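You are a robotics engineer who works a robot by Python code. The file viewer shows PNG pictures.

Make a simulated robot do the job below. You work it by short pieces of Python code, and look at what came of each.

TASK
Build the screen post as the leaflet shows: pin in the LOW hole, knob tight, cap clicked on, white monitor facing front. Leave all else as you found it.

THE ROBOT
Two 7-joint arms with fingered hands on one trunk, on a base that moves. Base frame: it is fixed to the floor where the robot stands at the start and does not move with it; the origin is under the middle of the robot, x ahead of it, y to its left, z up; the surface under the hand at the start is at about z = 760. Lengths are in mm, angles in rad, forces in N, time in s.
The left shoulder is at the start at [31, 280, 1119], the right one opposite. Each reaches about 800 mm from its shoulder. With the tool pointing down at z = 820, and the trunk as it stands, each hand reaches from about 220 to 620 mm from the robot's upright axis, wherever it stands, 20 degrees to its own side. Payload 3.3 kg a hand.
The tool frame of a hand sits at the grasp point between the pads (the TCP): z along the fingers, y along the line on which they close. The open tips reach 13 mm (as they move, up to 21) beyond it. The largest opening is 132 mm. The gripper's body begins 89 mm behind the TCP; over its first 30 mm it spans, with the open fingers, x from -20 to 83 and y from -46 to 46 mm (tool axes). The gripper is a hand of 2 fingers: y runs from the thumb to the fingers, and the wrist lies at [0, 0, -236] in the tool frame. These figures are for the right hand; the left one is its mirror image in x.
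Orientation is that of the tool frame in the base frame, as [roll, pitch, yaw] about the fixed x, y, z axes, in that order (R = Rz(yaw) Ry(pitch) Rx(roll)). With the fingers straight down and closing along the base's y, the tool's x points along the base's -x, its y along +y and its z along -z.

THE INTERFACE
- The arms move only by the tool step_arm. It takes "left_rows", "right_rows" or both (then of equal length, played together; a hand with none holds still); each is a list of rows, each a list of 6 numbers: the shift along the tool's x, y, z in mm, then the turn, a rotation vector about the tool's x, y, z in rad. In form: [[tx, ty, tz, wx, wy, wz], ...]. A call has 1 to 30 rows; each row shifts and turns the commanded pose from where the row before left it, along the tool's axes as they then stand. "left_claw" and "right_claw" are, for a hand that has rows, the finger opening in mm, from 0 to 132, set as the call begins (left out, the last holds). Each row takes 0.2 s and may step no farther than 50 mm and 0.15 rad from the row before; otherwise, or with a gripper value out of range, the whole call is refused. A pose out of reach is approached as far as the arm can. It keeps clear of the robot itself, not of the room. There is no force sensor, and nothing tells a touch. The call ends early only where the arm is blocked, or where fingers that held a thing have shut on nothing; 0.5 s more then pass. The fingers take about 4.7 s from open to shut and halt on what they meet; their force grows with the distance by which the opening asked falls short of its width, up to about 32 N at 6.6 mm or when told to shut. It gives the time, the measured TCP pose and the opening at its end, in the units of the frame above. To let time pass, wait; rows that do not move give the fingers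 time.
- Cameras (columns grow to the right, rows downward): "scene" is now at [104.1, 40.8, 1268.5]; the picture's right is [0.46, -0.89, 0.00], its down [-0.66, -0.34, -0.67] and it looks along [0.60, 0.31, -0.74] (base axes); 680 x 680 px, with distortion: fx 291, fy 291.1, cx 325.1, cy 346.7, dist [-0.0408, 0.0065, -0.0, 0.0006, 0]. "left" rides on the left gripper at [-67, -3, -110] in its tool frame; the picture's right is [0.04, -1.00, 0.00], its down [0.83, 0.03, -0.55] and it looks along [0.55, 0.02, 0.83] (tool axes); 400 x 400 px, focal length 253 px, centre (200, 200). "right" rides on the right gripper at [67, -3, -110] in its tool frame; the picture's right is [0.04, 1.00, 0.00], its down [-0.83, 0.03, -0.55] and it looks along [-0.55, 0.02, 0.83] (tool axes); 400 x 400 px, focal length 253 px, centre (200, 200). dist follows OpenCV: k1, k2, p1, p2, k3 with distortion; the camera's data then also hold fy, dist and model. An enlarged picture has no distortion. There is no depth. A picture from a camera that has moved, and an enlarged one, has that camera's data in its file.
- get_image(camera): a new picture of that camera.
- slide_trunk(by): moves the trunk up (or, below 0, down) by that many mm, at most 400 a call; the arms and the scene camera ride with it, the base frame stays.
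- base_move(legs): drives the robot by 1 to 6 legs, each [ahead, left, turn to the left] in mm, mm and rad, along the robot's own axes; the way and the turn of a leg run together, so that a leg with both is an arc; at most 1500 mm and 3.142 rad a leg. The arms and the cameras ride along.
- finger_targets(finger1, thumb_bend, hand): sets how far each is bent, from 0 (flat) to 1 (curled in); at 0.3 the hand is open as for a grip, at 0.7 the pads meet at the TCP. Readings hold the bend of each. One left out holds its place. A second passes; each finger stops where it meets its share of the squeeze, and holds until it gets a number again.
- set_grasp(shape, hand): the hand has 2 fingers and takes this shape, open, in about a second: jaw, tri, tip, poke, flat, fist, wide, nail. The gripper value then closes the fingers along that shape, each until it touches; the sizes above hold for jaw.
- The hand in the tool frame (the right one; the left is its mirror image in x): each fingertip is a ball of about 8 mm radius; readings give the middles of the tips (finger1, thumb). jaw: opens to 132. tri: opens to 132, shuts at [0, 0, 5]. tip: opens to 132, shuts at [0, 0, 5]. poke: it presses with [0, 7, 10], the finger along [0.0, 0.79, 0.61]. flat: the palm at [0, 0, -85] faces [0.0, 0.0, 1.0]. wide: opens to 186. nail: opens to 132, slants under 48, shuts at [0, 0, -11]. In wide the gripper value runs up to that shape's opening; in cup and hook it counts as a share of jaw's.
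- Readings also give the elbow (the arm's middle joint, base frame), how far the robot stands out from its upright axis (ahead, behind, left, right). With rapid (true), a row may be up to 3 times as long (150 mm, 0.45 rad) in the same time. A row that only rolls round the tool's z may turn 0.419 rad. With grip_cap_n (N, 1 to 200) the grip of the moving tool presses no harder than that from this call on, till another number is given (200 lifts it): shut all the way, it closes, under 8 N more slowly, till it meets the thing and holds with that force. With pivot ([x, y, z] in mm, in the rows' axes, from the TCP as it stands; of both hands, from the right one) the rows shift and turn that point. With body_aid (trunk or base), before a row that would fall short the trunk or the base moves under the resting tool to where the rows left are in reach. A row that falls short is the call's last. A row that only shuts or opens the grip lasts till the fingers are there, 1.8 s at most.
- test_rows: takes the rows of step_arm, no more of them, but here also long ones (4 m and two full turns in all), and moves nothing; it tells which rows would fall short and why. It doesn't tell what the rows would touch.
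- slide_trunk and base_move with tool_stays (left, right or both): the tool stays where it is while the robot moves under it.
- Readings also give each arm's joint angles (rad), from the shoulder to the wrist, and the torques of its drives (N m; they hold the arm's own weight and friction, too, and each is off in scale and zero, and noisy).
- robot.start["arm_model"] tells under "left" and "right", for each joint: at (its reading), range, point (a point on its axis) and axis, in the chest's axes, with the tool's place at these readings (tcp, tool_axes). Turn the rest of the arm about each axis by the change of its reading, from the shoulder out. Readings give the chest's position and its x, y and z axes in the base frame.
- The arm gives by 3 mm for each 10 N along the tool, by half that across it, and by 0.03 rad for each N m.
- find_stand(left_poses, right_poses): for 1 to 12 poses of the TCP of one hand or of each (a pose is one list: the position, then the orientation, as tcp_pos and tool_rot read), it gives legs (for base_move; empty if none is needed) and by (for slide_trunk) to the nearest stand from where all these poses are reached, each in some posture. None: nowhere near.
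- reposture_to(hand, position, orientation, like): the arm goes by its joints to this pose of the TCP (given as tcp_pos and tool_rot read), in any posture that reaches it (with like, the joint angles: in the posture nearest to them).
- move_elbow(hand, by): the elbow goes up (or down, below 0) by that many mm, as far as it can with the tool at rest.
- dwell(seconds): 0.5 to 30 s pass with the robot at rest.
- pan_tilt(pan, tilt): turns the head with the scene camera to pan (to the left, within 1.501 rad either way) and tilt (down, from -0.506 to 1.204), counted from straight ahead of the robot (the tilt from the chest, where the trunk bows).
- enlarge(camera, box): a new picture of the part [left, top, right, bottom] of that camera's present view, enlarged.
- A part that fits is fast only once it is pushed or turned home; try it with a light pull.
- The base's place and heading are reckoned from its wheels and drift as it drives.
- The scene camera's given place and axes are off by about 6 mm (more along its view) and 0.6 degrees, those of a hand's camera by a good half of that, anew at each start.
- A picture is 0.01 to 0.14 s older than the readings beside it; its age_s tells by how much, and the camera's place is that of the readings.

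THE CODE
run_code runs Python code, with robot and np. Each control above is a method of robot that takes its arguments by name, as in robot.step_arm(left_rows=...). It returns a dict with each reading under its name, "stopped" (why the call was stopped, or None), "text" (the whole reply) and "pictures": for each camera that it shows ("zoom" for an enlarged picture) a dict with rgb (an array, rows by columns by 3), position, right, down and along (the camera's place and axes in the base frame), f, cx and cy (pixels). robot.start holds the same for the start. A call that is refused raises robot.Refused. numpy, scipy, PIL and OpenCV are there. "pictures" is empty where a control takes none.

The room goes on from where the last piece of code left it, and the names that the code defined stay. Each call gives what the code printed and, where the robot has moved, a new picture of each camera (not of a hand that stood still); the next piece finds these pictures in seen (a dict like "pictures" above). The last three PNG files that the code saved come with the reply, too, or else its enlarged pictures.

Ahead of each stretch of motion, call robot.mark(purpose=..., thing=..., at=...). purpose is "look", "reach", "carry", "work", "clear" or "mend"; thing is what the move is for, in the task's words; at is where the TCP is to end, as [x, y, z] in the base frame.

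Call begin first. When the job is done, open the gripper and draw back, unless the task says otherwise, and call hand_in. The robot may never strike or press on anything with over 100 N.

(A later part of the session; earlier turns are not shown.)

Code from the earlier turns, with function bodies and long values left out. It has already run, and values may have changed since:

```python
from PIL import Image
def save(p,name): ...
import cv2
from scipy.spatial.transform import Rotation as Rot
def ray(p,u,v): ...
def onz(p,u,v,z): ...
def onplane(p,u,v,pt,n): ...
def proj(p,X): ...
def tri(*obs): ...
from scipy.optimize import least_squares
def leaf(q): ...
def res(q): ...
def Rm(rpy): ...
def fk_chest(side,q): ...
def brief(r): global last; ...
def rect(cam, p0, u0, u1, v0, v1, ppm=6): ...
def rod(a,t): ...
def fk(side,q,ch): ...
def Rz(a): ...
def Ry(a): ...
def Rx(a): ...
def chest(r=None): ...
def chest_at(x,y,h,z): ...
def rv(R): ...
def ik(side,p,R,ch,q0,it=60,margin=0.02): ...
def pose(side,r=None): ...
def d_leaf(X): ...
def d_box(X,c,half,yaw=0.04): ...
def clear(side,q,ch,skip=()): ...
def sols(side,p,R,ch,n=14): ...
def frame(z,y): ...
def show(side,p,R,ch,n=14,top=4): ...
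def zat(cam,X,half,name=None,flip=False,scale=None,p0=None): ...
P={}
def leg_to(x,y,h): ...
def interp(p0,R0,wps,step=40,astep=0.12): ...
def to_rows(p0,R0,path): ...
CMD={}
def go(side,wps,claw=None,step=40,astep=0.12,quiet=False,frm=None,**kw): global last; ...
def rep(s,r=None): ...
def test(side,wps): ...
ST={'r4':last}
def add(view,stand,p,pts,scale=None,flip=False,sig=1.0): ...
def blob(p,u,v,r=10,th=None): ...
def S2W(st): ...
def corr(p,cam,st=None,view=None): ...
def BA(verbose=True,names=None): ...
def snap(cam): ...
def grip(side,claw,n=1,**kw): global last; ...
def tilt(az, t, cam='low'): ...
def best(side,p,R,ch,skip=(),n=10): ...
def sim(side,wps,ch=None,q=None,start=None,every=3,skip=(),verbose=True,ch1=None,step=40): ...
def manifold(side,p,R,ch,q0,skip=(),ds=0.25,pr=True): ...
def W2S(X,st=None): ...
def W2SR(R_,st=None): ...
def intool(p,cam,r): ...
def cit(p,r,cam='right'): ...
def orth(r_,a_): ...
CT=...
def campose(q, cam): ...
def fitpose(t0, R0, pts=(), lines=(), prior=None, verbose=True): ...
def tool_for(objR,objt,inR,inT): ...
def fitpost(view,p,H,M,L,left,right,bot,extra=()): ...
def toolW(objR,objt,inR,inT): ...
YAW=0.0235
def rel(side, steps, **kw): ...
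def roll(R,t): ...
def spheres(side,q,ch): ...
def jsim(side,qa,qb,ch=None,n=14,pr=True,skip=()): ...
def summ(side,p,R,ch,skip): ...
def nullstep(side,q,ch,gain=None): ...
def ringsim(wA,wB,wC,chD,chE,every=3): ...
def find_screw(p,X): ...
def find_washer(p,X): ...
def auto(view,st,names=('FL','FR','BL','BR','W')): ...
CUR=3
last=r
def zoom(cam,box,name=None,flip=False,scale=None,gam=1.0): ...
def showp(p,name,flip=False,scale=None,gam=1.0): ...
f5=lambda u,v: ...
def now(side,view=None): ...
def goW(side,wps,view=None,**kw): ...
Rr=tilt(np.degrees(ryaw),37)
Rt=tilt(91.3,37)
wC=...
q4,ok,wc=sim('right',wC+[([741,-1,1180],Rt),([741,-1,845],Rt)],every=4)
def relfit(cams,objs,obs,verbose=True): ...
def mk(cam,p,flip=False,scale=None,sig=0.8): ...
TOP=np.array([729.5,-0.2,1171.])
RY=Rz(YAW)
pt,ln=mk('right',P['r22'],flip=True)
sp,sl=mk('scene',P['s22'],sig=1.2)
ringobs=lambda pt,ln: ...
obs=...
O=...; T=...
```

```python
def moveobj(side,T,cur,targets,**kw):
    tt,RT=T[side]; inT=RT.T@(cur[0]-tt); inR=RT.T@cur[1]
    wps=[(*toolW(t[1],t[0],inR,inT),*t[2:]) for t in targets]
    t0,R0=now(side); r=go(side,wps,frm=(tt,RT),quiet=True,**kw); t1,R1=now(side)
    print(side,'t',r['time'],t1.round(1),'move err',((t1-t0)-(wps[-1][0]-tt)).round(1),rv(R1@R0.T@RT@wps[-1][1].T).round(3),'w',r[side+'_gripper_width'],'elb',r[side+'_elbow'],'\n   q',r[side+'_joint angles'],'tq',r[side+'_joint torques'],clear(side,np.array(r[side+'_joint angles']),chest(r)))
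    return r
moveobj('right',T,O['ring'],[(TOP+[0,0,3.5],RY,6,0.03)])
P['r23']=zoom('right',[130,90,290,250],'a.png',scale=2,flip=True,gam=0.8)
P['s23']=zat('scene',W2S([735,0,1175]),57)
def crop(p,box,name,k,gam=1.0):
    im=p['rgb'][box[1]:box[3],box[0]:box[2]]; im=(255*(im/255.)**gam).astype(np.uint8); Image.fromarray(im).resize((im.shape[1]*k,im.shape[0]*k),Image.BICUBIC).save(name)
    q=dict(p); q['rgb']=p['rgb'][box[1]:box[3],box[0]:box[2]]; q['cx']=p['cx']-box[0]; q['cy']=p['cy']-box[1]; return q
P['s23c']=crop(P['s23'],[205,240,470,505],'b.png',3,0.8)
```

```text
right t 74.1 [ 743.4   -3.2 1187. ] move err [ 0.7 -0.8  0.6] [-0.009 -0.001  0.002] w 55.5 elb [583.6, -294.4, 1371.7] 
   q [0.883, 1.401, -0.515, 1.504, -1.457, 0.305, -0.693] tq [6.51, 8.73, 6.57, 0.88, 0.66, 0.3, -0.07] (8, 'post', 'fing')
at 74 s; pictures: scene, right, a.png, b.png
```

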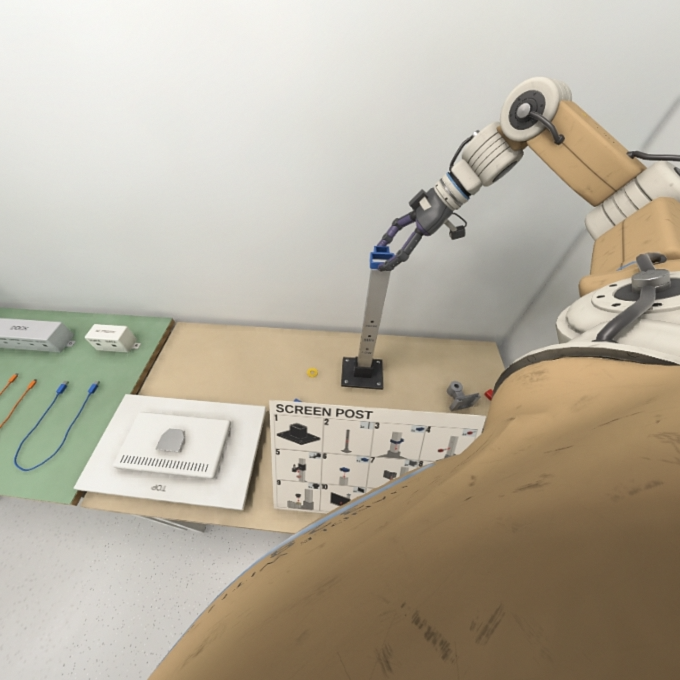

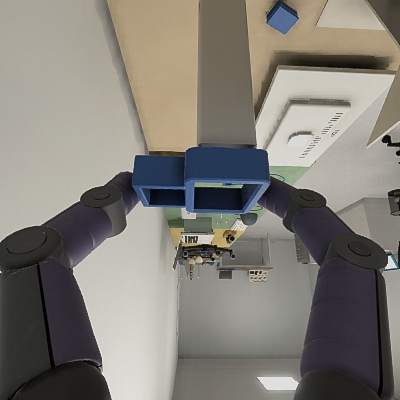

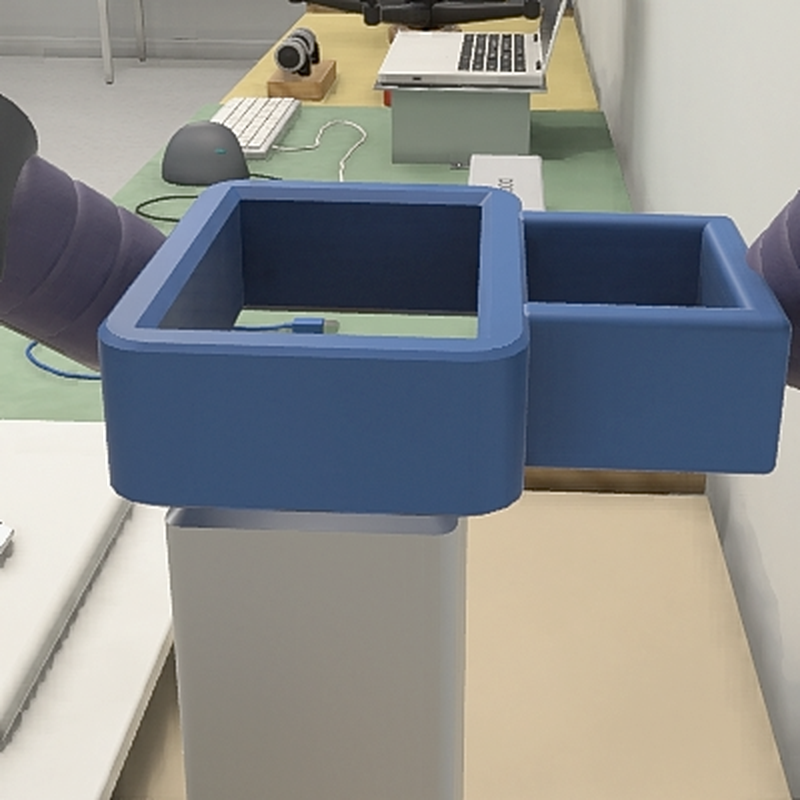

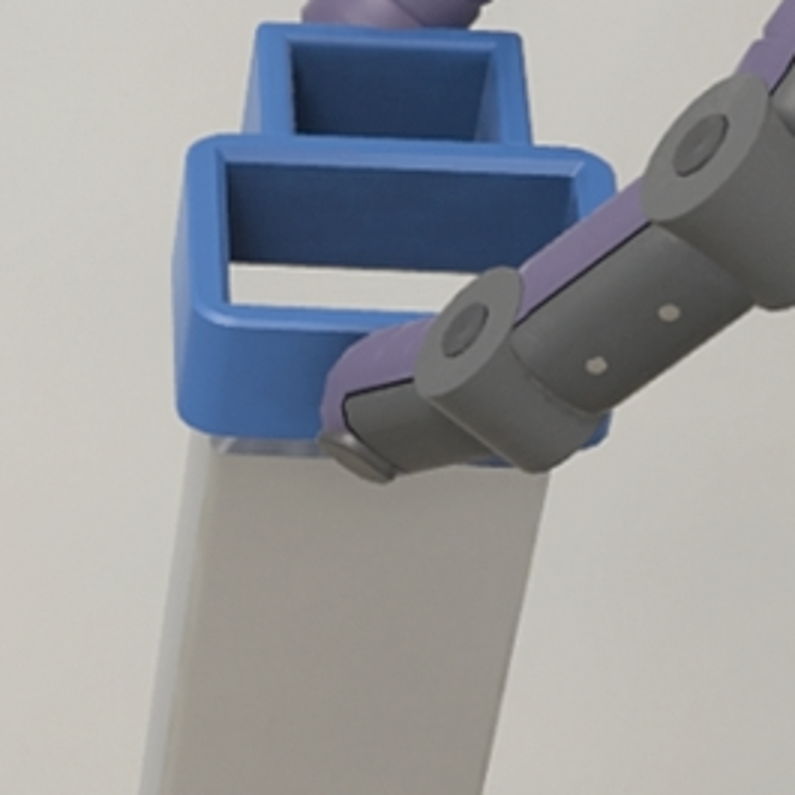

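```python
pt,ln=mk('right',P['r23'],flip=True); sp,sl=mk('scene',P['s23c'],scale=3,sig=0.8)
obs=ln('post',[-9,-20,-2.3],[9,-20,-2.3],(190,526),(435,533))+ln('post',[-14,-19,0],[-14,-19,-40],(166,525),(185,795))+ln('post',[14,-19,0],[14,-19,-40],(467,535),(464,795))
obs+=pt('ring',[-15.6,-21.6,15],(122,335))+pt('ring',[15.6,-21.6,15],(488,343))+pt('ring',[-15.6,21.6,15],(232,187))+pt('ring',[15.6,21.6,15],(490,192))+ln('ring',[-9,-25.5,0],[9,-25.5,0],(160,505),(470,516))
obs+=sp('ring',[15.6,21.6,15],(217,150))+sp('ring',[-15.6,21.6,15],(220,310))+sp('ring',[15.6,-21.6,15],(586,168))+sl('ring',[-19.5,-9,0],[-19.5,9,0],(230,436),(310,440))
obs+=sl('post',[-14,-9,-2.3],[-14,9,-2.3],(225,453),(310,458))+sl('post',[13,20,0],[13,20,-99],(189,440),(138,790))+sl('post',[-13,-20,0],[-13,-20,-99],(548,478),(484,790))
O,T=relfit({'right':(2.5,.004),'scene':(1.5,.002)},{'post':(TOP,RY,None),'ring':(TOP+[0,0,3],RY,[20,20,20,.2,.2,.2])},obs)
print(O['ring'][0]-TOP,rv(O['ring'][1]@RY.T))
```

```text
big res [] rms 1.16
 cam right [-2.848  2.854 -1.105  0.004  0.003 -0.002]
 cam scene [-1.061  0.199  0.026  0.001  0.     0.   ]
 obj ring [ 729.66   -0.45 1174.16] rot [0.004 0.    0.02 ] sd [0.191 0.239 0.181 0.006 0.006 0.005]
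[ 0.161 -0.251  3.156] [ 0.004  0.    -0.004]
at 74 s; pictures: none, as the robot has not moved
```

```python
moveobj('right',T,O['ring'],[(TOP+[0,0,-8],RY,4),(TOP+[0,0,-25],RY,8),(TOP+[0,0,-110],RY,20)])
print(last['right_fingertips'])
P['r24']=zoom('right',[110,70,310,270],'a.png',scale=2,flip=True,gam=0.8)
P['s24']=zat('scene',W2S([735,-30,1090]),57,'b.png')
```

```text
right t 77.5 [ 744.    -1.  1076.1] move err [0.7 1.8 2.2] [ 0.007  0.    -0.006] w 55.5 elb [574.6, -293.8, 1356.2] 
   q [0.688, 1.414, -0.803, 1.487, -0.99, 0.346, -0.733] tq [7.37, 9.53, 7.04, 0.12, 0.59, 0.25, -0.15] (-1, 'post', 'fing')
[[0.2, 35.8, 5.0], [0.0, -36.5, 5.3]]
at 77 s; pictures: scene, right, a.png, b.png
```

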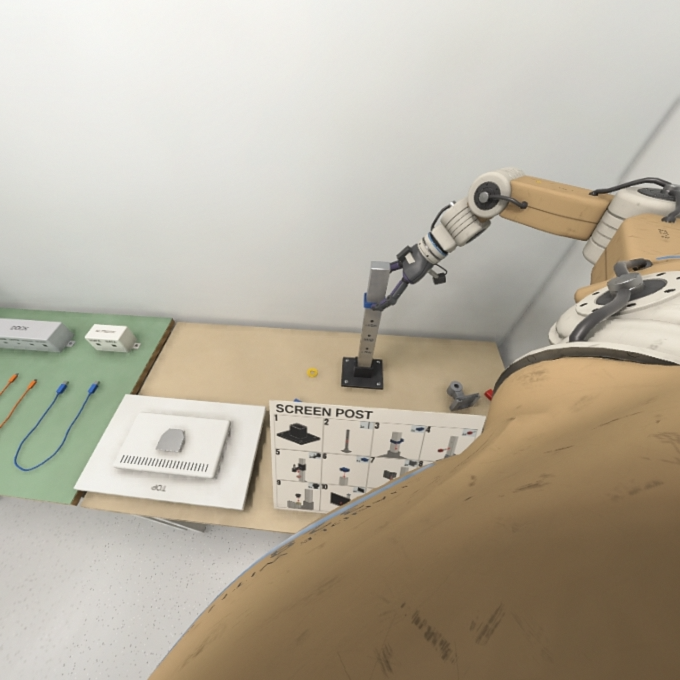

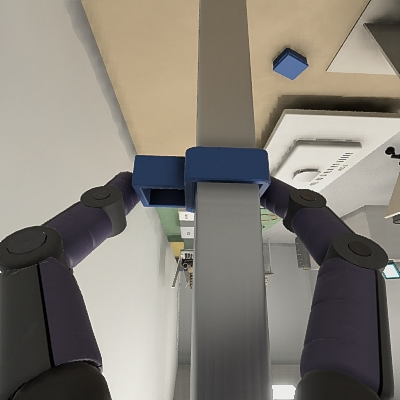

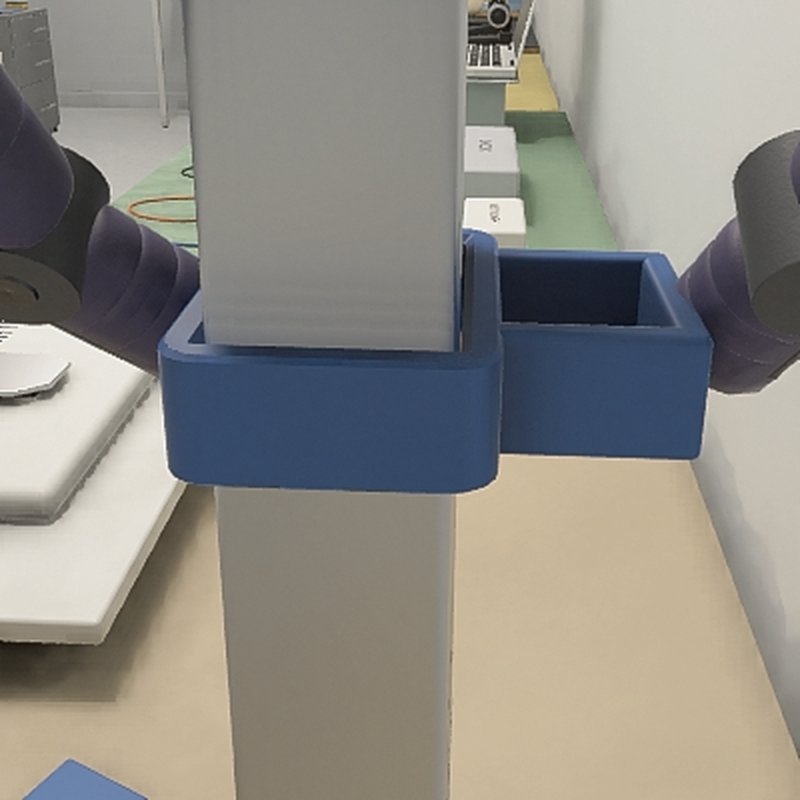

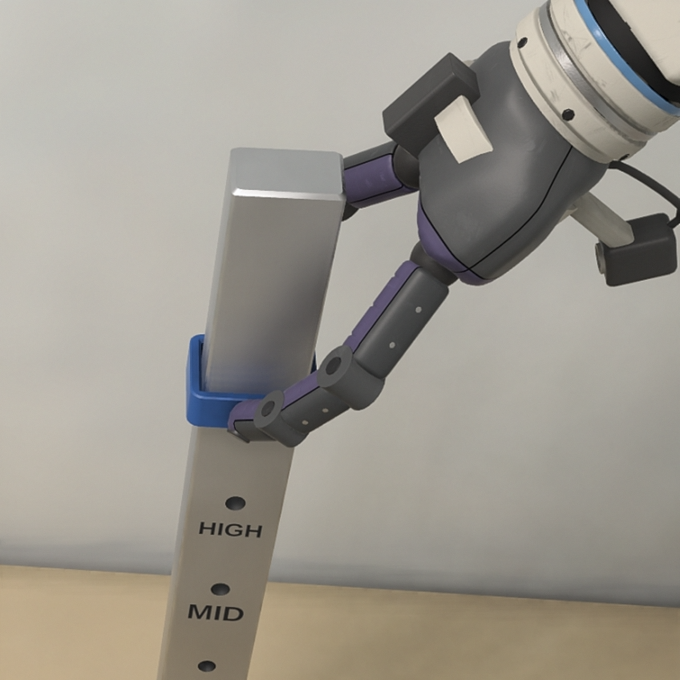

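```python
p_,R_=pose('right')
q4,ok,wc=sim('right',[(p_+[-1,-2,-232],R_)],every=2)
rel('right',[([-0.7,-1.5,-120],24)])
P['s25']=zat('scene',W2S([735,-30,960]),57,'b.png'); P['r25']=zoom('right',[110,70,310,270],'a.png',scale=2,flip=True,gam=0.8)
p_,R_=pose('right'); test('right',[(p_+[0,-1,-100],R_),(p_+[0,-1,-112],R_),(p_+[0,-1,-120],R_)])
```

```text
0 [ 742.   -3. 1039.] True [ 0.63  1.36 -0.84  1.42 -0.9   0.34 -0.78] elb [ 581. -292. 1339.] (-1, 'post', 'fing')
2 [743.  -3. 961.] True [ 0.57  1.2  -0.92  1.19 -0.79  0.36 -0.93] elb [ 582. -267. 1298.] (-1, 'post', 'fing')
4 [743.  -3. 883.] True [ 0.61  0.97 -1.06  0.79 -0.73  0.48 -1.11] elb [ 580. -216. 1251.] (-2, 'post', 'fing')
5 [743.  -2. 845.] True [ 0.71  0.76 -1.31  0.36 -0.63  0.72 -1.14] elb [ 573. -156. 1224.] (-2, 'post', 'fing')
worst (-2, 'post', 'fing') n 6
right t 79.1 [742.1  -1.6 954.4] [3.129, 0.643, -1.54] err [-1.3  0.4 -2.2] [-0.     0.002  0.001] w 55.5 elb [576.3, -267.0, 1298.3] 
   q [0.546, 1.201, -0.913, 1.19, -0.78, 0.367, -0.934] tq [7.06, 11.57, 5.78, 0.74, 0.49, 0.12, -0.07] chest [121.9, 43.9, 1395.0] (0, 'post', 'fing')
every row is in reach
right fingertips at the last pose, as now bent (base frame): [[705.0, -1.0, 832.0], [778.0, 2.0, 832.0]]
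at 79 s; pictures: scene, right, b.png, a.png
```

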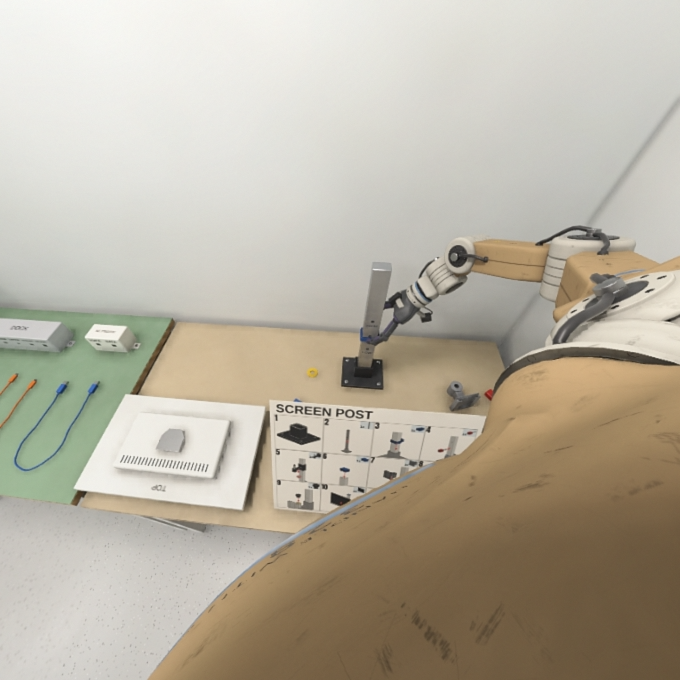

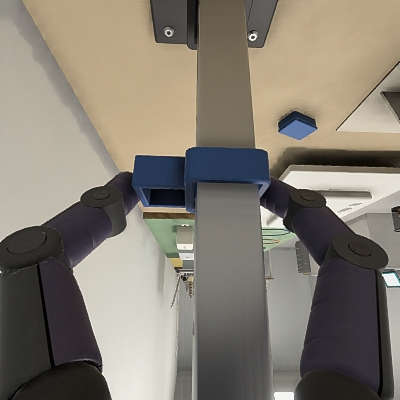

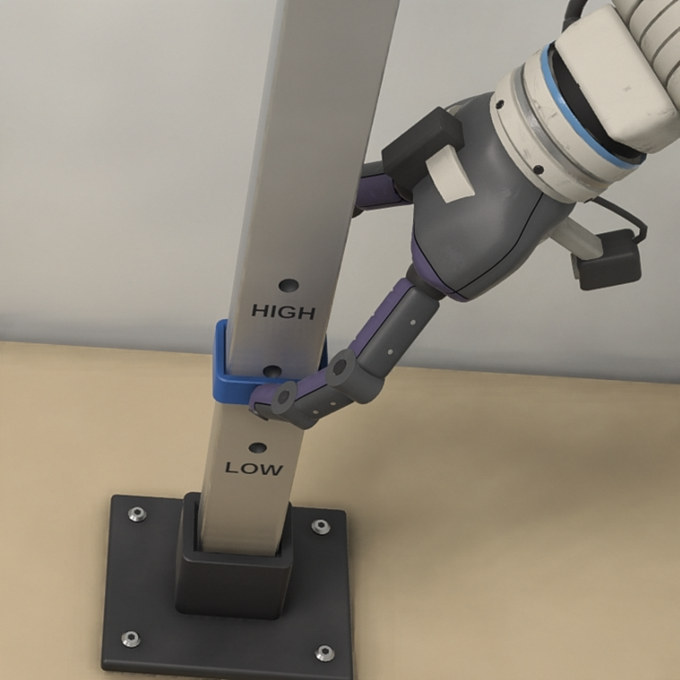

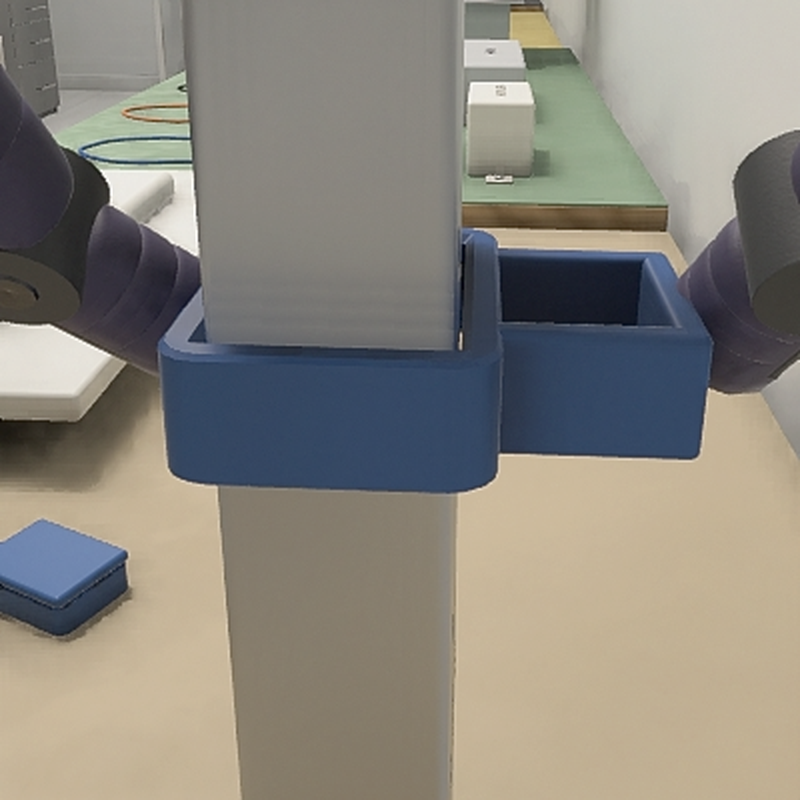

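```python
rel('right',[([-0.3,0.8,-90],24),([-0.3,1.0,-112],11)])
robot.mark(purpose="clear", thing="blue cable ring", at=[742,-60,890])
grip('right',78,grip_cap_n=200)
P['s26']=zat('scene',W2S([735,-30,860]),57,'b.png'); P['r26']=zoom('right',[110,50,310,250],'a.png',scale=2,flip=True,gam=0.8)
qa=corr(P['r18_pin'],'right',3,'r18'); qb=corr(P['r19_pin'],'right',3,'r19'); qc=corr(P['s10_parts'],'scene',2,'s10')
print('tip',tri((qa,239/2,140/2),(qb,143/2,335/2),(qc,433,226)))
print('collar',tri((qa,393/2,412/2),(qb,387/2,412/2)))
print('head top',tri((qa,482/2,628/2),(qc,347,146)))
```

```text
right t 80.8 [741.7  -0.8 844.4] [3.131, 0.643, -1.54] err [-0.1 -0.2  2. ] [ 0.    -0.002 -0.001] w 55.5 elb [569.6, -166.8, 1227.3] 
   q [0.677, 0.801, -1.251, 0.452, -0.635, 0.668, -1.141] tq [9.21, 7.29, 3.46, 0.26, 0.41, 0.51, -0.14] chest [121.8, 44.1, 1395.0] (1, 'post', 'fing')
stop None w 77.5 [[-0.5, 47.0, 4.9], [0.1, -48.8, 5.0]] [0.46, 0.47]
tip (array([ 638.862, -423.55 ,  767.684]), [0.0, 0.2, 0.2])
collar (array([ 668.982, -402.571,  767.449]), [0.3, 0.3])
head top (array([ 687.939, -387.697,  775.194]), [0.8, 0.8])
at 82 s; pictures: scene, right, b.png, a.png
```

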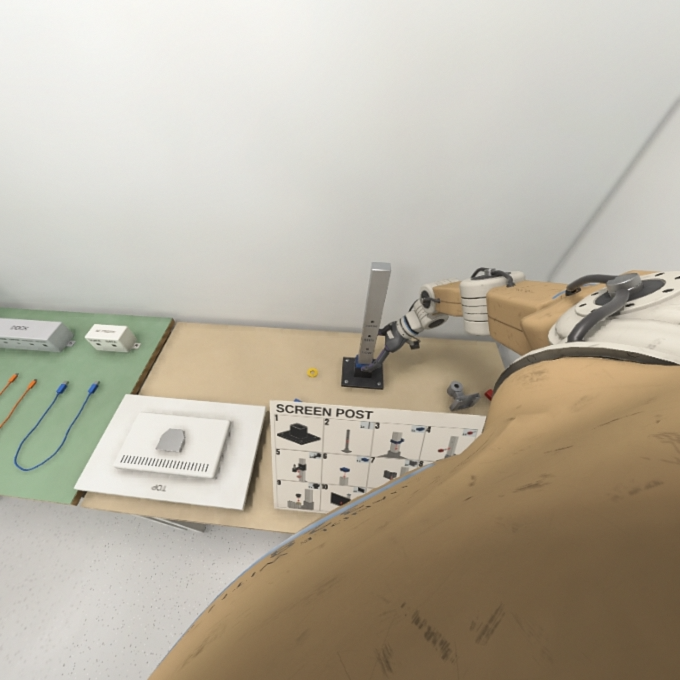

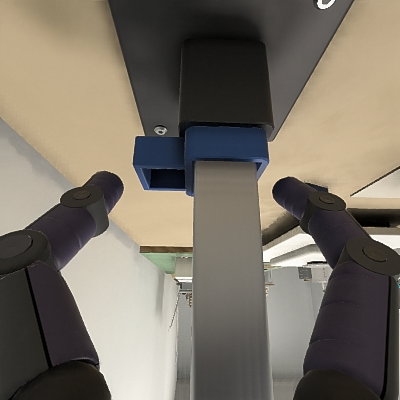

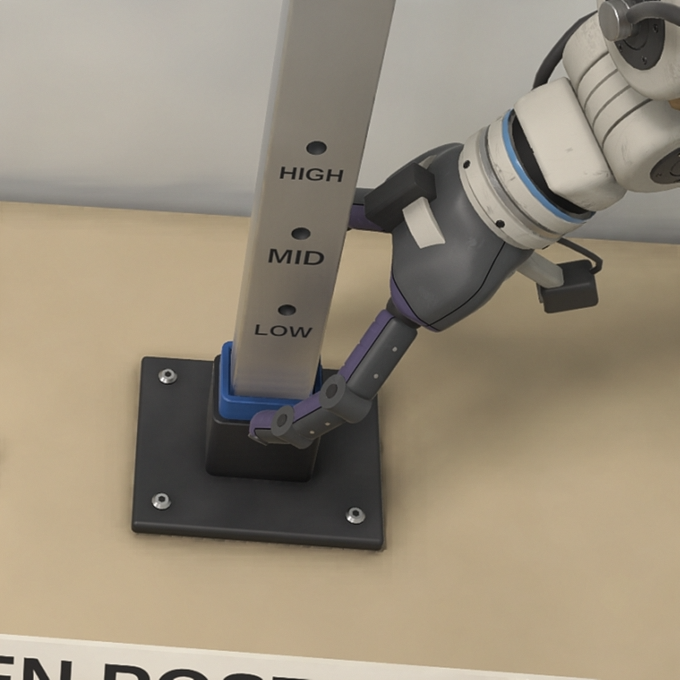

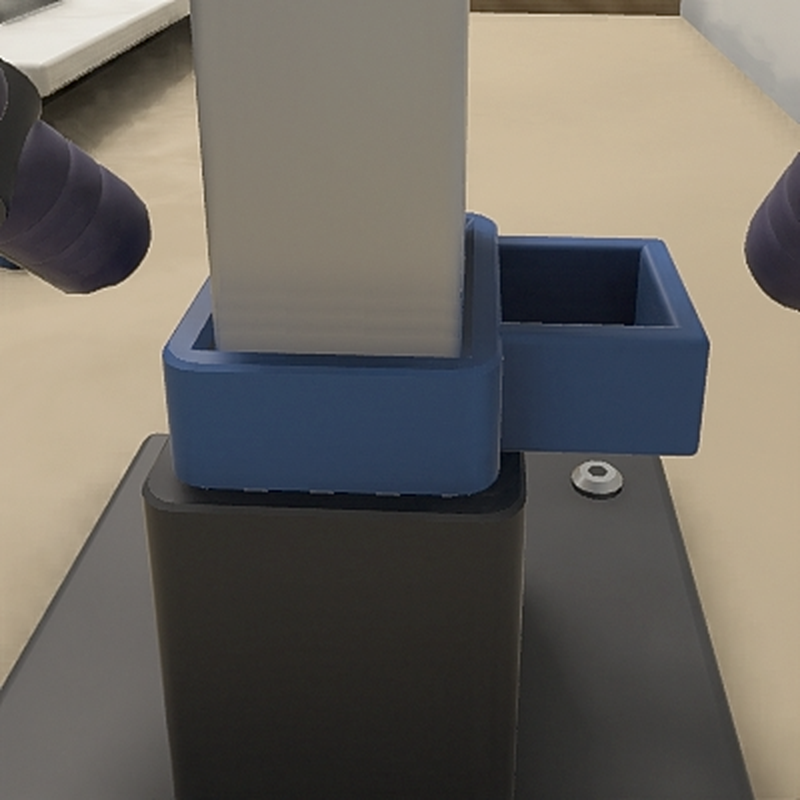

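```python
m1=onz(qa,251/2,165/2,767.7); m2=onz(qa,390.5/2,411.5/2,767.7); print(np.degrees(np.arctan2(*(m1-m2)[[1,0]])))
paz=-144.7; pd=Rz(np.radians(paz))@[1,0,0]; ptip=np.array([638.9,-423.6,767.7])
for uv in [(365,620),(400,680),(540,703),(600,520)]: print(Rz(-np.radians(paz))@(onz(qa,uv[0]/2,uv[1]/2,774.5 if uv[0]<580 else 761.5)-ptip))
FING=[45]; Rpin=tilt(paz,21); Gpin=ptip-pd*60+[0,0,1.5]-Rpin[:,2]*5
p_,R_=pose('right')
wA=[([742,-70,905],tilt(88,33)),([715,-215,1015],tilt(-20,8))]
q1,ok,wc=sim('right',wA,every=4)
c0=chest(); chP=(c0[0]-[0,0,135],c0[1])
wB=[([705,-330,865],tilt(-110,14)),(Gpin+[5,4,35],Rpin),(Gpin,Rpin)]
q2,ok,wc=sim('right',wB,ch=chP,q=q1,every=4)
q3,ok,wc=sim('right',[(Gpin+[0,0,20],Rpin)],ch=chP,q=q2,every=4)
chQ=(c0[0]+[0,0,40],c0[1])
q4,ok,wc=sim('right',[([660,-200,940],tilt(-70,14)),([645,-1,907],tilt(1.3,21)),([690,-1,907],tilt(1.3,21))],ch=chQ,q=q3,every=3)
```

```text
-145.37931682600998
[-57.741  11.934   6.8  ]
[-67.572  12.244   6.8  ]
[-74.873  -1.046   6.8  ]
[-62.323 -11.385  -6.2  ]
0 [740. -24. 864.] True [ 0.54  0.94 -0.97  0.7  -0.76  0.47 -1.2 ] elb [ 573. -215. 1239.] (-6, 'post', 'fing')
4 [739. -88. 919.] True [ 0.05  1.27 -0.55  1.3  -0.65  0.23 -0.71] elb [ 552. -311. 1295.] (47, 'post', 'fing')
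8 [ 732. -124.  946.] True [-0.35  1.52 -0.38  1.62 -0.42  0.02 -0.  ] elb [ 555. -332. 1360.] (71, 'post', 'fing')
12 [ 725. -161.  974.] True [-0.4   1.76 -0.49  1.8  -0.37 -0.1   0.66] elb [ 571. -313. 1423.] (94, 'post', 'fing')
16 [ 718. -197. 1001.] True [-0.34  1.86 -0.47  1.84 -0.61 -0.09  1.2 ] elb [ 572. -304. 1451.] (119, 'post', 'fing')
18 [ 715. -215. 1015.] True [-0.33  1.88 -0.42  1.82 -0.74 -0.02  1.43] elb [ 572. -300. 1459.] (137, 'post', 'fing')
worst (-6, 'post', 'fing') n 19
0 [ 714. -223.  879.] True [-0.33  1.87 -0.43  1.81 -0.76 -0.03  1.53] elb [ 572. -302. 1322.] (42, 'head', 'fing')
4 [ 711. -256.  875.] True [-0.31  1.83 -0.43  1.74 -0.88 -0.03  1.91] elb [ 571. -307. 1311.] (38, 'head', 'fing')
8 [ 709. -289.  870.] True [-0.32  1.77 -0.38  1.62 -1.01  0.    2.24] elb [ 570. -313. 1294.] (34, 'head', 'fing')
12 [ 706. -322.  866.] True [-0.36  1.68 -0.27  1.42 -1.15  0.05  2.5 ] elb [ 568. -319. 1271.] (29, 'head', 'fing')
16 [ 700. -357.  837.] True [-1.15  1.86  0.02  1.19 -0.82  0.44  2.97] elb [ 598. -271. 1267.] (5, 'head', 'fing')
17 [ 698. -366.  828.] False [-1.15  1.82  0.05  1.17 -0.86  0.43  3.  ] elb [ 593. -281. 1262.] (7, 'head', 'fing')
worst (5, 'head', 'fing') n 21
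0 [ 690. -377.  814.] False [-1.15  1.73  0.13  1.15 -0.92  0.38  3.  ] elb [ 582. -299. 1253.] (10, 'head', 'fing')
worst (10, 'head', 'fing') n 2
0 [ 677. -361.  997.] True [-1.11  1.74  0.11  1.25 -0.91  0.29  2.96] elb [ 583. -298. 1431.] (111, 'rwall', 'fing')
3 [ 672. -307.  978.] True [-1.15  1.87  0.04  1.51 -0.72  0.13  2.94] elb [ 599. -268. 1443.] (122, 'slider', 'fing')
4 [ 670. -289.  971.] False [-1.15  1.9   0.03  1.58 -0.7   0.06  2.89] elb [ 602. -262. 1446.] (119, 'slider', 'fing')
worst (111, 'rwall', 'fing') n 23
at 82 s; pictures: none, as the robot has not moved
```

```python
paz=-145.0; pd=Rz(np.radians(paz))@[1,0,0]; Rpin=tilt(paz,21); Gpin=ptip-pd*61+[0,0,1.5]-Rpin[:,2]*5
chP=(c0[0]-[0,0,150],c0[1])
for q0 in ([0.6,1.3,-1.5,0.8,0,0.8,2.7],[0.6,1.3,-1.5,0.8,0,0.8,-2.7]):
    manifold('right',Gpin,Rpin,chP,q0,ds=0.3); print()
R2=tilt(paz,38,'up'); manifold('right',ptip-pd*61+[0,0,1.5]-R2[:,2]*5,R2,(c0[0]-[0,0,220],c0[1]),[0.6,1.3,-1.5,0.8,0,0.8,0],ds=0.3);
```

```text
[ 0.97  1.14 -2.24  0.5  -0.98  0.74  2.92] [ 594. -241. 1148.] (-5, 'table', 'fing')
   [ 0.89  1.08 -2.16  0.34 -1.05  0.78  2.82] [ 591. -230. 1131.] (-5, 'table', 'fing')
   [ 0.81  1.   -2.18  0.18 -1.07  0.9   2.79] [ 584. -219. 1110.] (-5, 'table', 'fing')

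no ik

no ik
at 82 s; pictures: none, as the robot has not moved
```

```python
def chest_z(z,c=None):
    c=c or chest(); pit=lambda z:np.interp(z,[1119,1194,1300,1420],[0.055,0.0273,0.01,0.0037]); d=pit(z)-pit(c[0][2])
    return np.array([c[0][0],c[0][1],z])+c[1]@[195*d,0,0], c[1]@Ry(d)
for z,t in [(1170,21),(1200,17)]:
    Rpin=tilt(paz,t); Gpin=ptip-pd*61+[0,0,1.5]-Rpin[:,2]*5
    for q0 in ([0.6,1.3,-1.5,0.8,0,0.8,2.7],[1.3,1.3,-2.2,0.8,0,0.8,-2.7]):
        manifold('right',Gpin,Rpin,chest_z(z),q0,ds=0.3); print()
for z in (1170,1130):
    R2=tilt(paz,38,'up'); manifold('right',ptip-pd*61+[0,0,1.5]-R2[:,2]*5,R2,chest_z(z),[0.6,1.3,-1.5,0.8,0,0.8,0],ds=0.3);
```

```text
[ 1.56  1.37 -2.39  0.8  -1.27  0.45  2.78] [ 595. -278. 1145.] (-5, 'table', 'fing')
   [ 1.41  1.37 -2.17  0.74 -1.33  0.39  2.71] [ 594. -278. 1138.] (-5, 'table', 'fing')
   [ 1.26  1.37 -1.94  0.68 -1.39  0.32  2.65] [ 594. -277. 1131.] (-5, 'table', 'fing')
   [ 1.12  1.36 -1.71  0.61 -1.45  0.24  2.58] [ 594. -276. 1125.] (-5, 'table', 'fing')

no ik

   [ 1.58  1.41 -2.55  0.92 -1.03  0.49  2.93] [ 587. -290. 1175.] (-5, 'table', 'fing')
   [ 1.44  1.42 -2.33  0.88 -1.1   0.45  2.87] [ 586. -292. 1170.] (-5, 'table', 'fing')
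   [ 1.27  1.42 -2.1   0.84 -1.16  0.4   2.82] [ 584. -293. 1164.] (-5, 'table', 'fing')
   [ 1.11  1.42 -1.87  0.8  -1.21  0.36  2.76] [ 583. -293. 1159.] (-5, 'table', 'fing')
   [ 0.95  1.41 -1.64  0.76 -1.26  0.3   2.71] [ 582. -294. 1153.] (-5, 'table', 'fing')
   [ 0.79  1.4  -1.41  0.72 -1.32  0.24  2.65] [ 581. -294. 1148.] (-5, 'table', 'fing')
   [ 0.67  1.38 -1.18  0.65 -1.37  0.15  2.58] [ 580. -292. 1141.] (-5, 'table', 'fing')
   [ 0.56  1.35 -0.95  0.58 -1.43  0.04  2.5 ] [ 580. -290. 1134.] (-5, 'table', 'fing')

no ik

no ik
no ik
at 82 s; pictures: none, as the robot has not moved
```

```python
Rpin=tilt(paz,17); Gpin=ptip-pd*62.5+[0,0,1.5]-Rpin[:,2]*5; chP=chest_z(1205)
FING=[78]; wA=[([742,-45,880],tilt(91,36)),([742,-110,940],tilt(70,26))]
q1,ok,wc=sim('right',wA,every=2)
FING=[48]; q2,ok,wc=sim('right',[],ch1=chP,q=q1,every=7)
prePin=Gpin+[-4,0,62]; Rpre=tilt(paz+4,10)
ms=manifold('right',prePin,Rpre,chP,[1.2,1.42,-2,0.8,-1.2,0.36,2.76],ds=0.3)
qpre=ik('right',prePin,Rpre,chP,[1.2,1.45,-1.9,1,-1.2,0.3,2.7])[0]; print(qpre)
jsim('right',q2,qpre,chP)
q3,ok,wc=sim('right',[(Gpin,Rpin),(Gpin+[0,0,20],Rpin)],ch=chP,q=qpre,every=1)
chQ=chest_z(1420)
q4,ok,wc=sim('right',[([660,-200,945],tilt(-70,12)),([645,-1,910],tilt(1.3,17)),([687,-1,910],tilt(1.3,17))],ch=chQ,q=q3,every=3)
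```

```text
0 [741. -23. 862.] True [ 0.58  0.93 -1.04  0.65 -0.73  0.54 -1.2 ] elb [ 575. -208. 1238.] (10, 'post', 'fing')
2 [742. -61. 895.] True [ 0.31  1.13 -0.74  1.04 -0.73  0.34 -1.02] elb [ 563. -274. 1266.] (29, 'post', 'fing')
4 [742. -94. 925.] True [ 0.05  1.31 -0.56  1.35 -0.64  0.18 -0.69] elb [ 554. -314. 1305.] (51, 'post', 'fing')
5 [ 742. -110.  940.] True [-0.07  1.41 -0.51  1.47 -0.59  0.12 -0.52] elb [ 555. -324. 1330.] (62, 'post', 'fing')
worst (10, 'post', 'fing') n 6
0 [ 742. -110.  940.] True [-0.09  1.46 -0.5   1.51 -0.57  0.13 -0.47] elb [ 557. -326. 1331.] (66, 'post', 'fing')
7 [ 742. -110.  940.] True [-0.11  1.84 -0.63  1.75 -0.34  0.24 -0.17] elb [ 563. -317. 1350.] (66, 'post', 'fing')
14 [ 742. -110.  940.] True [ 0.07  2.09 -0.72  1.87 -0.33  0.38 -0.04] elb [ 538. -310. 1333.] (66, 'post', 'fing')
worst (66, 'post', 'fing') n 15
   [ 1.7   1.73 -1.99  1.11 -1.44  0.04  2.65] [ 535. -354. 1190.] (20, 'head', 'fing')
   [ 1.46  1.72 -1.83  1.13 -1.38  0.1   2.68] [ 537. -353. 1199.] (20, 'head', 'fing')
   [ 1.23  1.72 -1.67  1.16 -1.33  0.15  2.72] [ 538. -352. 1206.] (20, 'head', 'fing')
   [ 0.99  1.72 -1.5   1.18 -1.27  0.2   2.75] [ 540. -349. 1214.] (20, 'head', 'fing')
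   [ 0.76  1.73 -1.34  1.21 -1.21  0.25  2.79] [ 543. -347. 1222.] (20, 'head', 'fing')
   [ 0.52  1.75 -1.19  1.24 -1.13  0.31  2.84] [ 546. -343. 1231.] (20, 'head', 'fing')
   [ 0.29  1.78 -1.07  1.27 -1.04  0.37  2.91] [ 549. -337. 1242.] (20, 'head', 'fing')
   [ 0.09  1.82 -0.98  1.31 -0.92  0.43  2.98] [ 554. -330. 1253.] (20, 'head', 'fing')
[ 1.366  1.716 -1.763  1.144 -1.361  0.123  2.697]
0.0 [ 742. -110.  940.] [ 0.15  0.41 -0.9 ] elb [ 538. -310. 1333.] (66, 'post', 'fing')
0.08 [ 759. -147.  936.] [ 0.2   0.36 -0.91] elb [ 532. -322. 1325.] (95, 'post', 'fing')
0.15 [ 771. -182.  930.] [ 0.23  0.31 -0.92] elb [ 526. -333. 1315.] (119, 'rwall', 'upper')
0.23 [ 776. -216.  922.] [ 0.25  0.25 -0.93] elb [ 522. -342. 1305.] (109, 'rwall', 'upper')
0.31 [ 778. -247.  912.] [ 0.25  0.2  -0.95] elb [ 519. -350. 1293.] (93, 'head', 'fing')
0.38 [ 775. -275.  901.] [ 0.24  0.15 -0.96] elb [ 517. -356. 1281.] (72, 'head', 'fing')
0.46 [ 769. -300.  889.] [ 0.22  0.11 -0.97] elb [ 516. -361. 1269.] (56, 'head', 'fing')
0.54 [ 760. -321.  877.] [ 0.18  0.07 -0.98] elb [ 517. -364. 1257.] (46, 'head', 'fing')
0.62 [ 749. -339.  866.] [ 0.14  0.03 -0.99] elb [ 518. -365. 1246.] (41, 'head', 'fing')
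0.69 [ 737. -353.  855.] [ 0.09 -0.   -1.  ] elb [ 520. -365. 1235.] (36, 'head', 'fing')
0.77 [ 725. -365.  847.] [ 0.04 -0.03 -1.  ] elb [ 524. -364. 1225.] (31, 'head', 'fing')
0.85 [ 712. -374.  840.] [-0.02 -0.06 -1.  ] elb [ 528. -361. 1216.] (27, 'head', 'fing')
0.92 [ 699. -381.  837.] [-0.08 -0.09 -0.99] elb [ 532. -357. 1208.] (23, 'head', 'fing')
1.0 [ 687. -387.  836.] [-0.13 -0.11 -0.98] elb [ 537. -352. 1202.] (20, 'head', 'fing')
0 [ 689. -387.  805.] True [ 1.29  1.58 -1.88  1.01 -1.26  0.23  2.75] elb [ 562. -326. 1188.] (10, 'head', 'fing')
1 [ 691. -387.  774.] True [ 1.17  1.4  -2.    0.81 -1.16  0.4   2.8 ] elb [ 585. -290. 1163.] (-5, 'table', 'fing')
2 [ 691. -387.  794.] True [ 1.26  1.45 -1.97  0.84 -1.26  0.33  2.75] elb [ 582. -298. 1174.] (4, 'head', 'fing')
worst (-5, 'table', 'fing') n 3
0 [ 691. -367. 1005.] True [ 1.28  1.49 -1.95  1.01 -1.24  0.23  2.76] elb [ 573. -310. 1395.] (97, 'rwall', 'fing')
3 [ 682. -317.  987.] True [ 1.29  1.52 -1.94  1.35 -1.17  0.02  2.71] elb [ 569. -316. 1398.] (135, 'rwall', 'upper')
6 [ 673. -267.  969.] True [ 1.28  1.48 -1.96  1.56 -1.09 -0.14  2.6 ] elb [ 576. -306. 1394.] (116, 'slider', 'fing')
9 [ 663. -217.  951.] True [ 1.25  1.39 -1.99  1.7  -1.02 -0.28  2.44] elb [ 586. -288. 1384.] (104, 'post', 'cam')
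12 [ 657. -164.  939.] True [ 1.24  1.27 -2.01  1.77 -0.98 -0.41  2.28] elb [ 600. -257. 1372.] (81, 'post', 'wrist')
15 [ 653. -110.  929.] True [ 1.24  1.13 -2.03  1.8  -0.96 -0.52  2.09] elb [ 611. -220. 1359.] (50, 'post', 'fing')
18 [649. -55. 920.] True [ 1.24  0.99 -2.06  1.78 -0.91 -0.59  1.86] elb [ 616. -182. 1348.] (43, 'post', 'fing')
21 [645.  -1. 910.] True [ 1.24  0.87 -2.1   1.73 -0.83 -0.62  1.57] elb [ 617. -147. 1340.] (39, 'leaf', 'cam')
23 [687.  -1. 910.] True [ 1.27  0.88 -2.1   1.59 -0.77 -0.5   1.44] elb [ 619. -150. 1345.] (17, 'post', 'fing')
worst (17, 'post', 'fing') n 24
at 82 s; pictures: none, as the robot has not moved
```

```python
robot.mark(purpose="clear", thing="blue cable ring", at=[742,-50,885])
go('right',[([742,-50,885],tilt(91,36))],step=30,quiet=True)
robot.mark(purpose="reach", thing="pin", at=W2S(Gpin).tolist())
go('right',[([742,-115,935],tilt(66,25))],claw=42,astep=0.1)
FING=[42]
r=robot.slide_trunk(by=1205-last['chest position'][2],tool_stays='right'); last=r; print(r['stopped']); rep('right')
qpre,ok=ik('right',prePin,Rpre,chest(),[0.95,1.72,-1.5,1.18,-1.27,0.2,2.75]); print(ok,qpre)
wc=jsim('right',last['right_joint angles'],qpre,n=8); print(wc)
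q3,ok2,_=sim('right',[(Gpin,Rpin)],q=qpre,every=1)
def rpy(R): return Rot.from_matrix(R).as_euler('xyz').tolist()
def repo(side,p,R,like):
    global last
    r=robot.reposture_to(hand=side,position=W2S(p).tolist(),orientation=rpy(W2SR(R)),like=[float(x) for x in like]); last=r; CMD[side]=(W2S(p),W2SR(R)); print(r['stopped']); rep(side); return r
if ok and ok2 and wc[0]>15: repo('right',prePin,Rpre,qpre)
```

```text
right t 84.3 [ 742.  -116.4  936.3] [-3.137, 0.438, -1.991] err [ 0.  -1.4  1.3] [-0.    -0.004 -0.003] w 42.2 elb [550.2, -325.7, 1338.0] 
   q [-0.103, 1.428, -0.52, 1.501, -0.539, 0.077, -0.426] tq [4.6, 12.98, 5.21, 0.04, 0.42, 0.14, -0.12] chest [120.8, 42.9, 1393.5] (73, 'post', 'fing')
None
right t 87.8 [ 742.6 -116.4  937.9] [-3.137, 0.438, -1.989] err [ 0.6 -1.4  2.9] [-0.    -0.004 -0.001] w 42.7 elb [535.3, -309.0, 1339.4] 
   q [0.061, 2.11, -0.749, 1.892, -0.297, 0.332, 0.03] tq [3.62, 12.23, 4.7, -2.76, 0.52, -0.01, -0.1] chest [124.7, 46.8, 1207.9] (74, 'post', 'fing')
True [ 0.965  1.715 -1.49   1.186 -1.257  0.211  2.763]
0.0 [ 742. -119.  939.] [ 0.18  0.39 -0.9 ] elb [ 536. -309. 1340.] (74, 'post', 'fing')
0.14 [ 763. -178.  926.] [ 0.22  0.29 -0.93] elb [ 530. -326. 1324.] (121, 'post', 'fing')
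0.29 [ 771. -233.  911.] [ 0.23  0.2  -0.95] elb [ 526. -340. 1306.] (94, 'head', 'fing')
0.43 [ 766. -281.  892.] [ 0.2   0.12 -0.97] elb [ 525. -350. 1287.] (59, 'head', 'fing')
0.57 [ 753. -320.  873.] [ 0.14  0.04 -0.99] elb [ 526. -355. 1268.] (40, 'head', 'fing')
0.71 [ 733. -351.  856.] [ 0.06 -0.02 -1.  ] elb [ 529. -357. 1249.] (33, 'head', 'fing')
0.86 [ 711. -373.  843.] [-0.03 -0.07 -1.  ] elb [ 534. -355. 1232.] (28, 'head', 'fing')
1.0 [ 687. -387.  836.] [-0.13 -0.11 -0.98] elb [ 541. -349. 1217.] (23, 'head', 'fing')
(23, 'head', 'fing')
0 [ 689. -387.  805.] True [ 0.92  1.57 -1.53  1.01 -1.25  0.24  2.76] elb [ 563. -326. 1190.] (12, 'head', 'fing')
1 [ 691. -387.  774.] True [ 0.89  1.38 -1.59  0.71 -1.26  0.31  2.69] elb [ 584. -288. 1152.] (-5, 'table', 'fing')
worst (-5, 'table', 'fing') n 2
None
right t 90.8 [ 685.6 -385.4  835.3] [-3.139, 0.177, 0.68] err [-1.1 -0.  -0.7] [ 0.     0.004 -0.004] w 42.7 elb [539.4, -346.0, 1220.2] 
   q [0.92, 1.724, -1.456, 1.194, -1.253, 0.227, 2.766] tq [1.02, 9.53, 4.55, -2.28, -0.32, -0.08, -0.13] chest [124.6, 45.3, 1206.0] (24, 'head', 'fing')
at 91 s; pictures: scene, right, left
```

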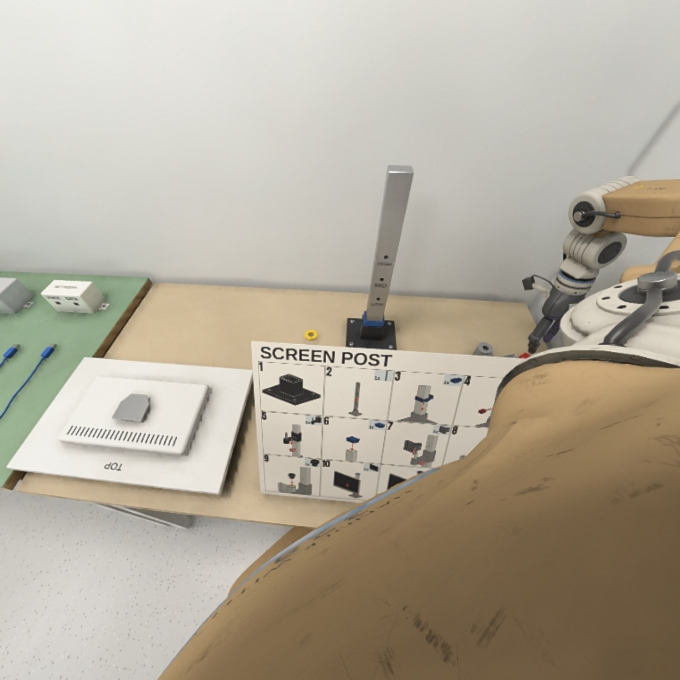

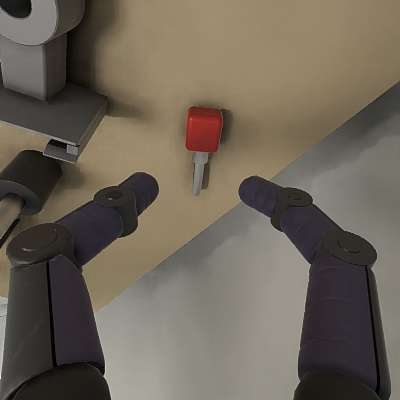

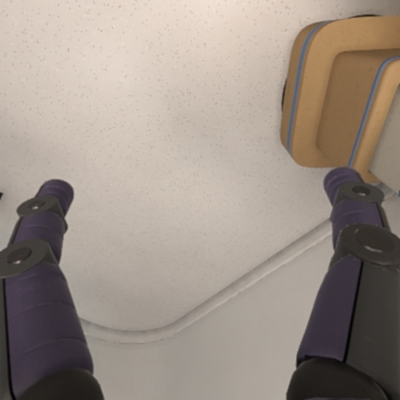

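```python
def circ(c,ax,r,n=40):
    ax=np.array(ax,float); a=np.cross(ax,[0.3,0.5,0.8]); a/=np.linalg.norm(a); b=np.cross(ax,a); t=np.linspace(0,2*np.pi,n+1)
    return np.array(c,float)+r*(np.outer(np.cos(t),a)+np.outer(np.sin(t),b))
def boxw(x0,x1,y0,y1,z0,z1):
    L=[np.array([[x0,y0,z],[x1,y0,z],[x1,y1,z],[x0,y1,z],[x0,y0,z]],float) for z in(z0,z1)]
    return L+[np.array([[x,y,z0],[x,y,z1]],float) for x in(x0,x1) for y in(y0,y1)]
def overlay(q,items,name,scale=2,flip=False,gam=0.8):
    im=(255*(q['rgb']/255.)**gam).astype(np.uint8); im=cv2.resize(im,None,fx=scale,fy=scale,interpolation=cv2.INTER_CUBIC)
    for (t,R),polys in items:
        for pl in polys:
            uv=proj(q,t+np.array(pl)@R.T)*scale-0.5; cv2.polylines(im,[np.round(uv*16).astype(np.int32)],False,(0,255,0),1,cv2.LINE_AA,4)
    Image.fromarray(np.ascontiguousarray(im[::-1,::-1] if flip else im)).save(name)
# pin frame: origin at tip, x toward the tip
PINM=[circ([0,0,0],[1,0,0],2.5),circ([-2,0,0],[1,0,0],4),circ([-37,0,0],[1,0,0],6),circ([-48,0,0],[1,0,0],6)]+boxw(-74,-48,-11,11,-8,8)
ST['r27']=last; P['r27']=zoom('right',[152,100,252,200]); q=corr(P['r27'],'right',CUR)
overlay(q,[((ptip,Rz(np.radians(paz))),PINM)],'a.png',flip=True); showp(P['r27'],'b.png',True,2,0.8)
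P['r27_head']=zoom('right',[0,60,120,180],'c.png',flip=True,scale=2,gam=0.7)
```

```text
at 91 s; pictures: a.png, b.png, c.png
```

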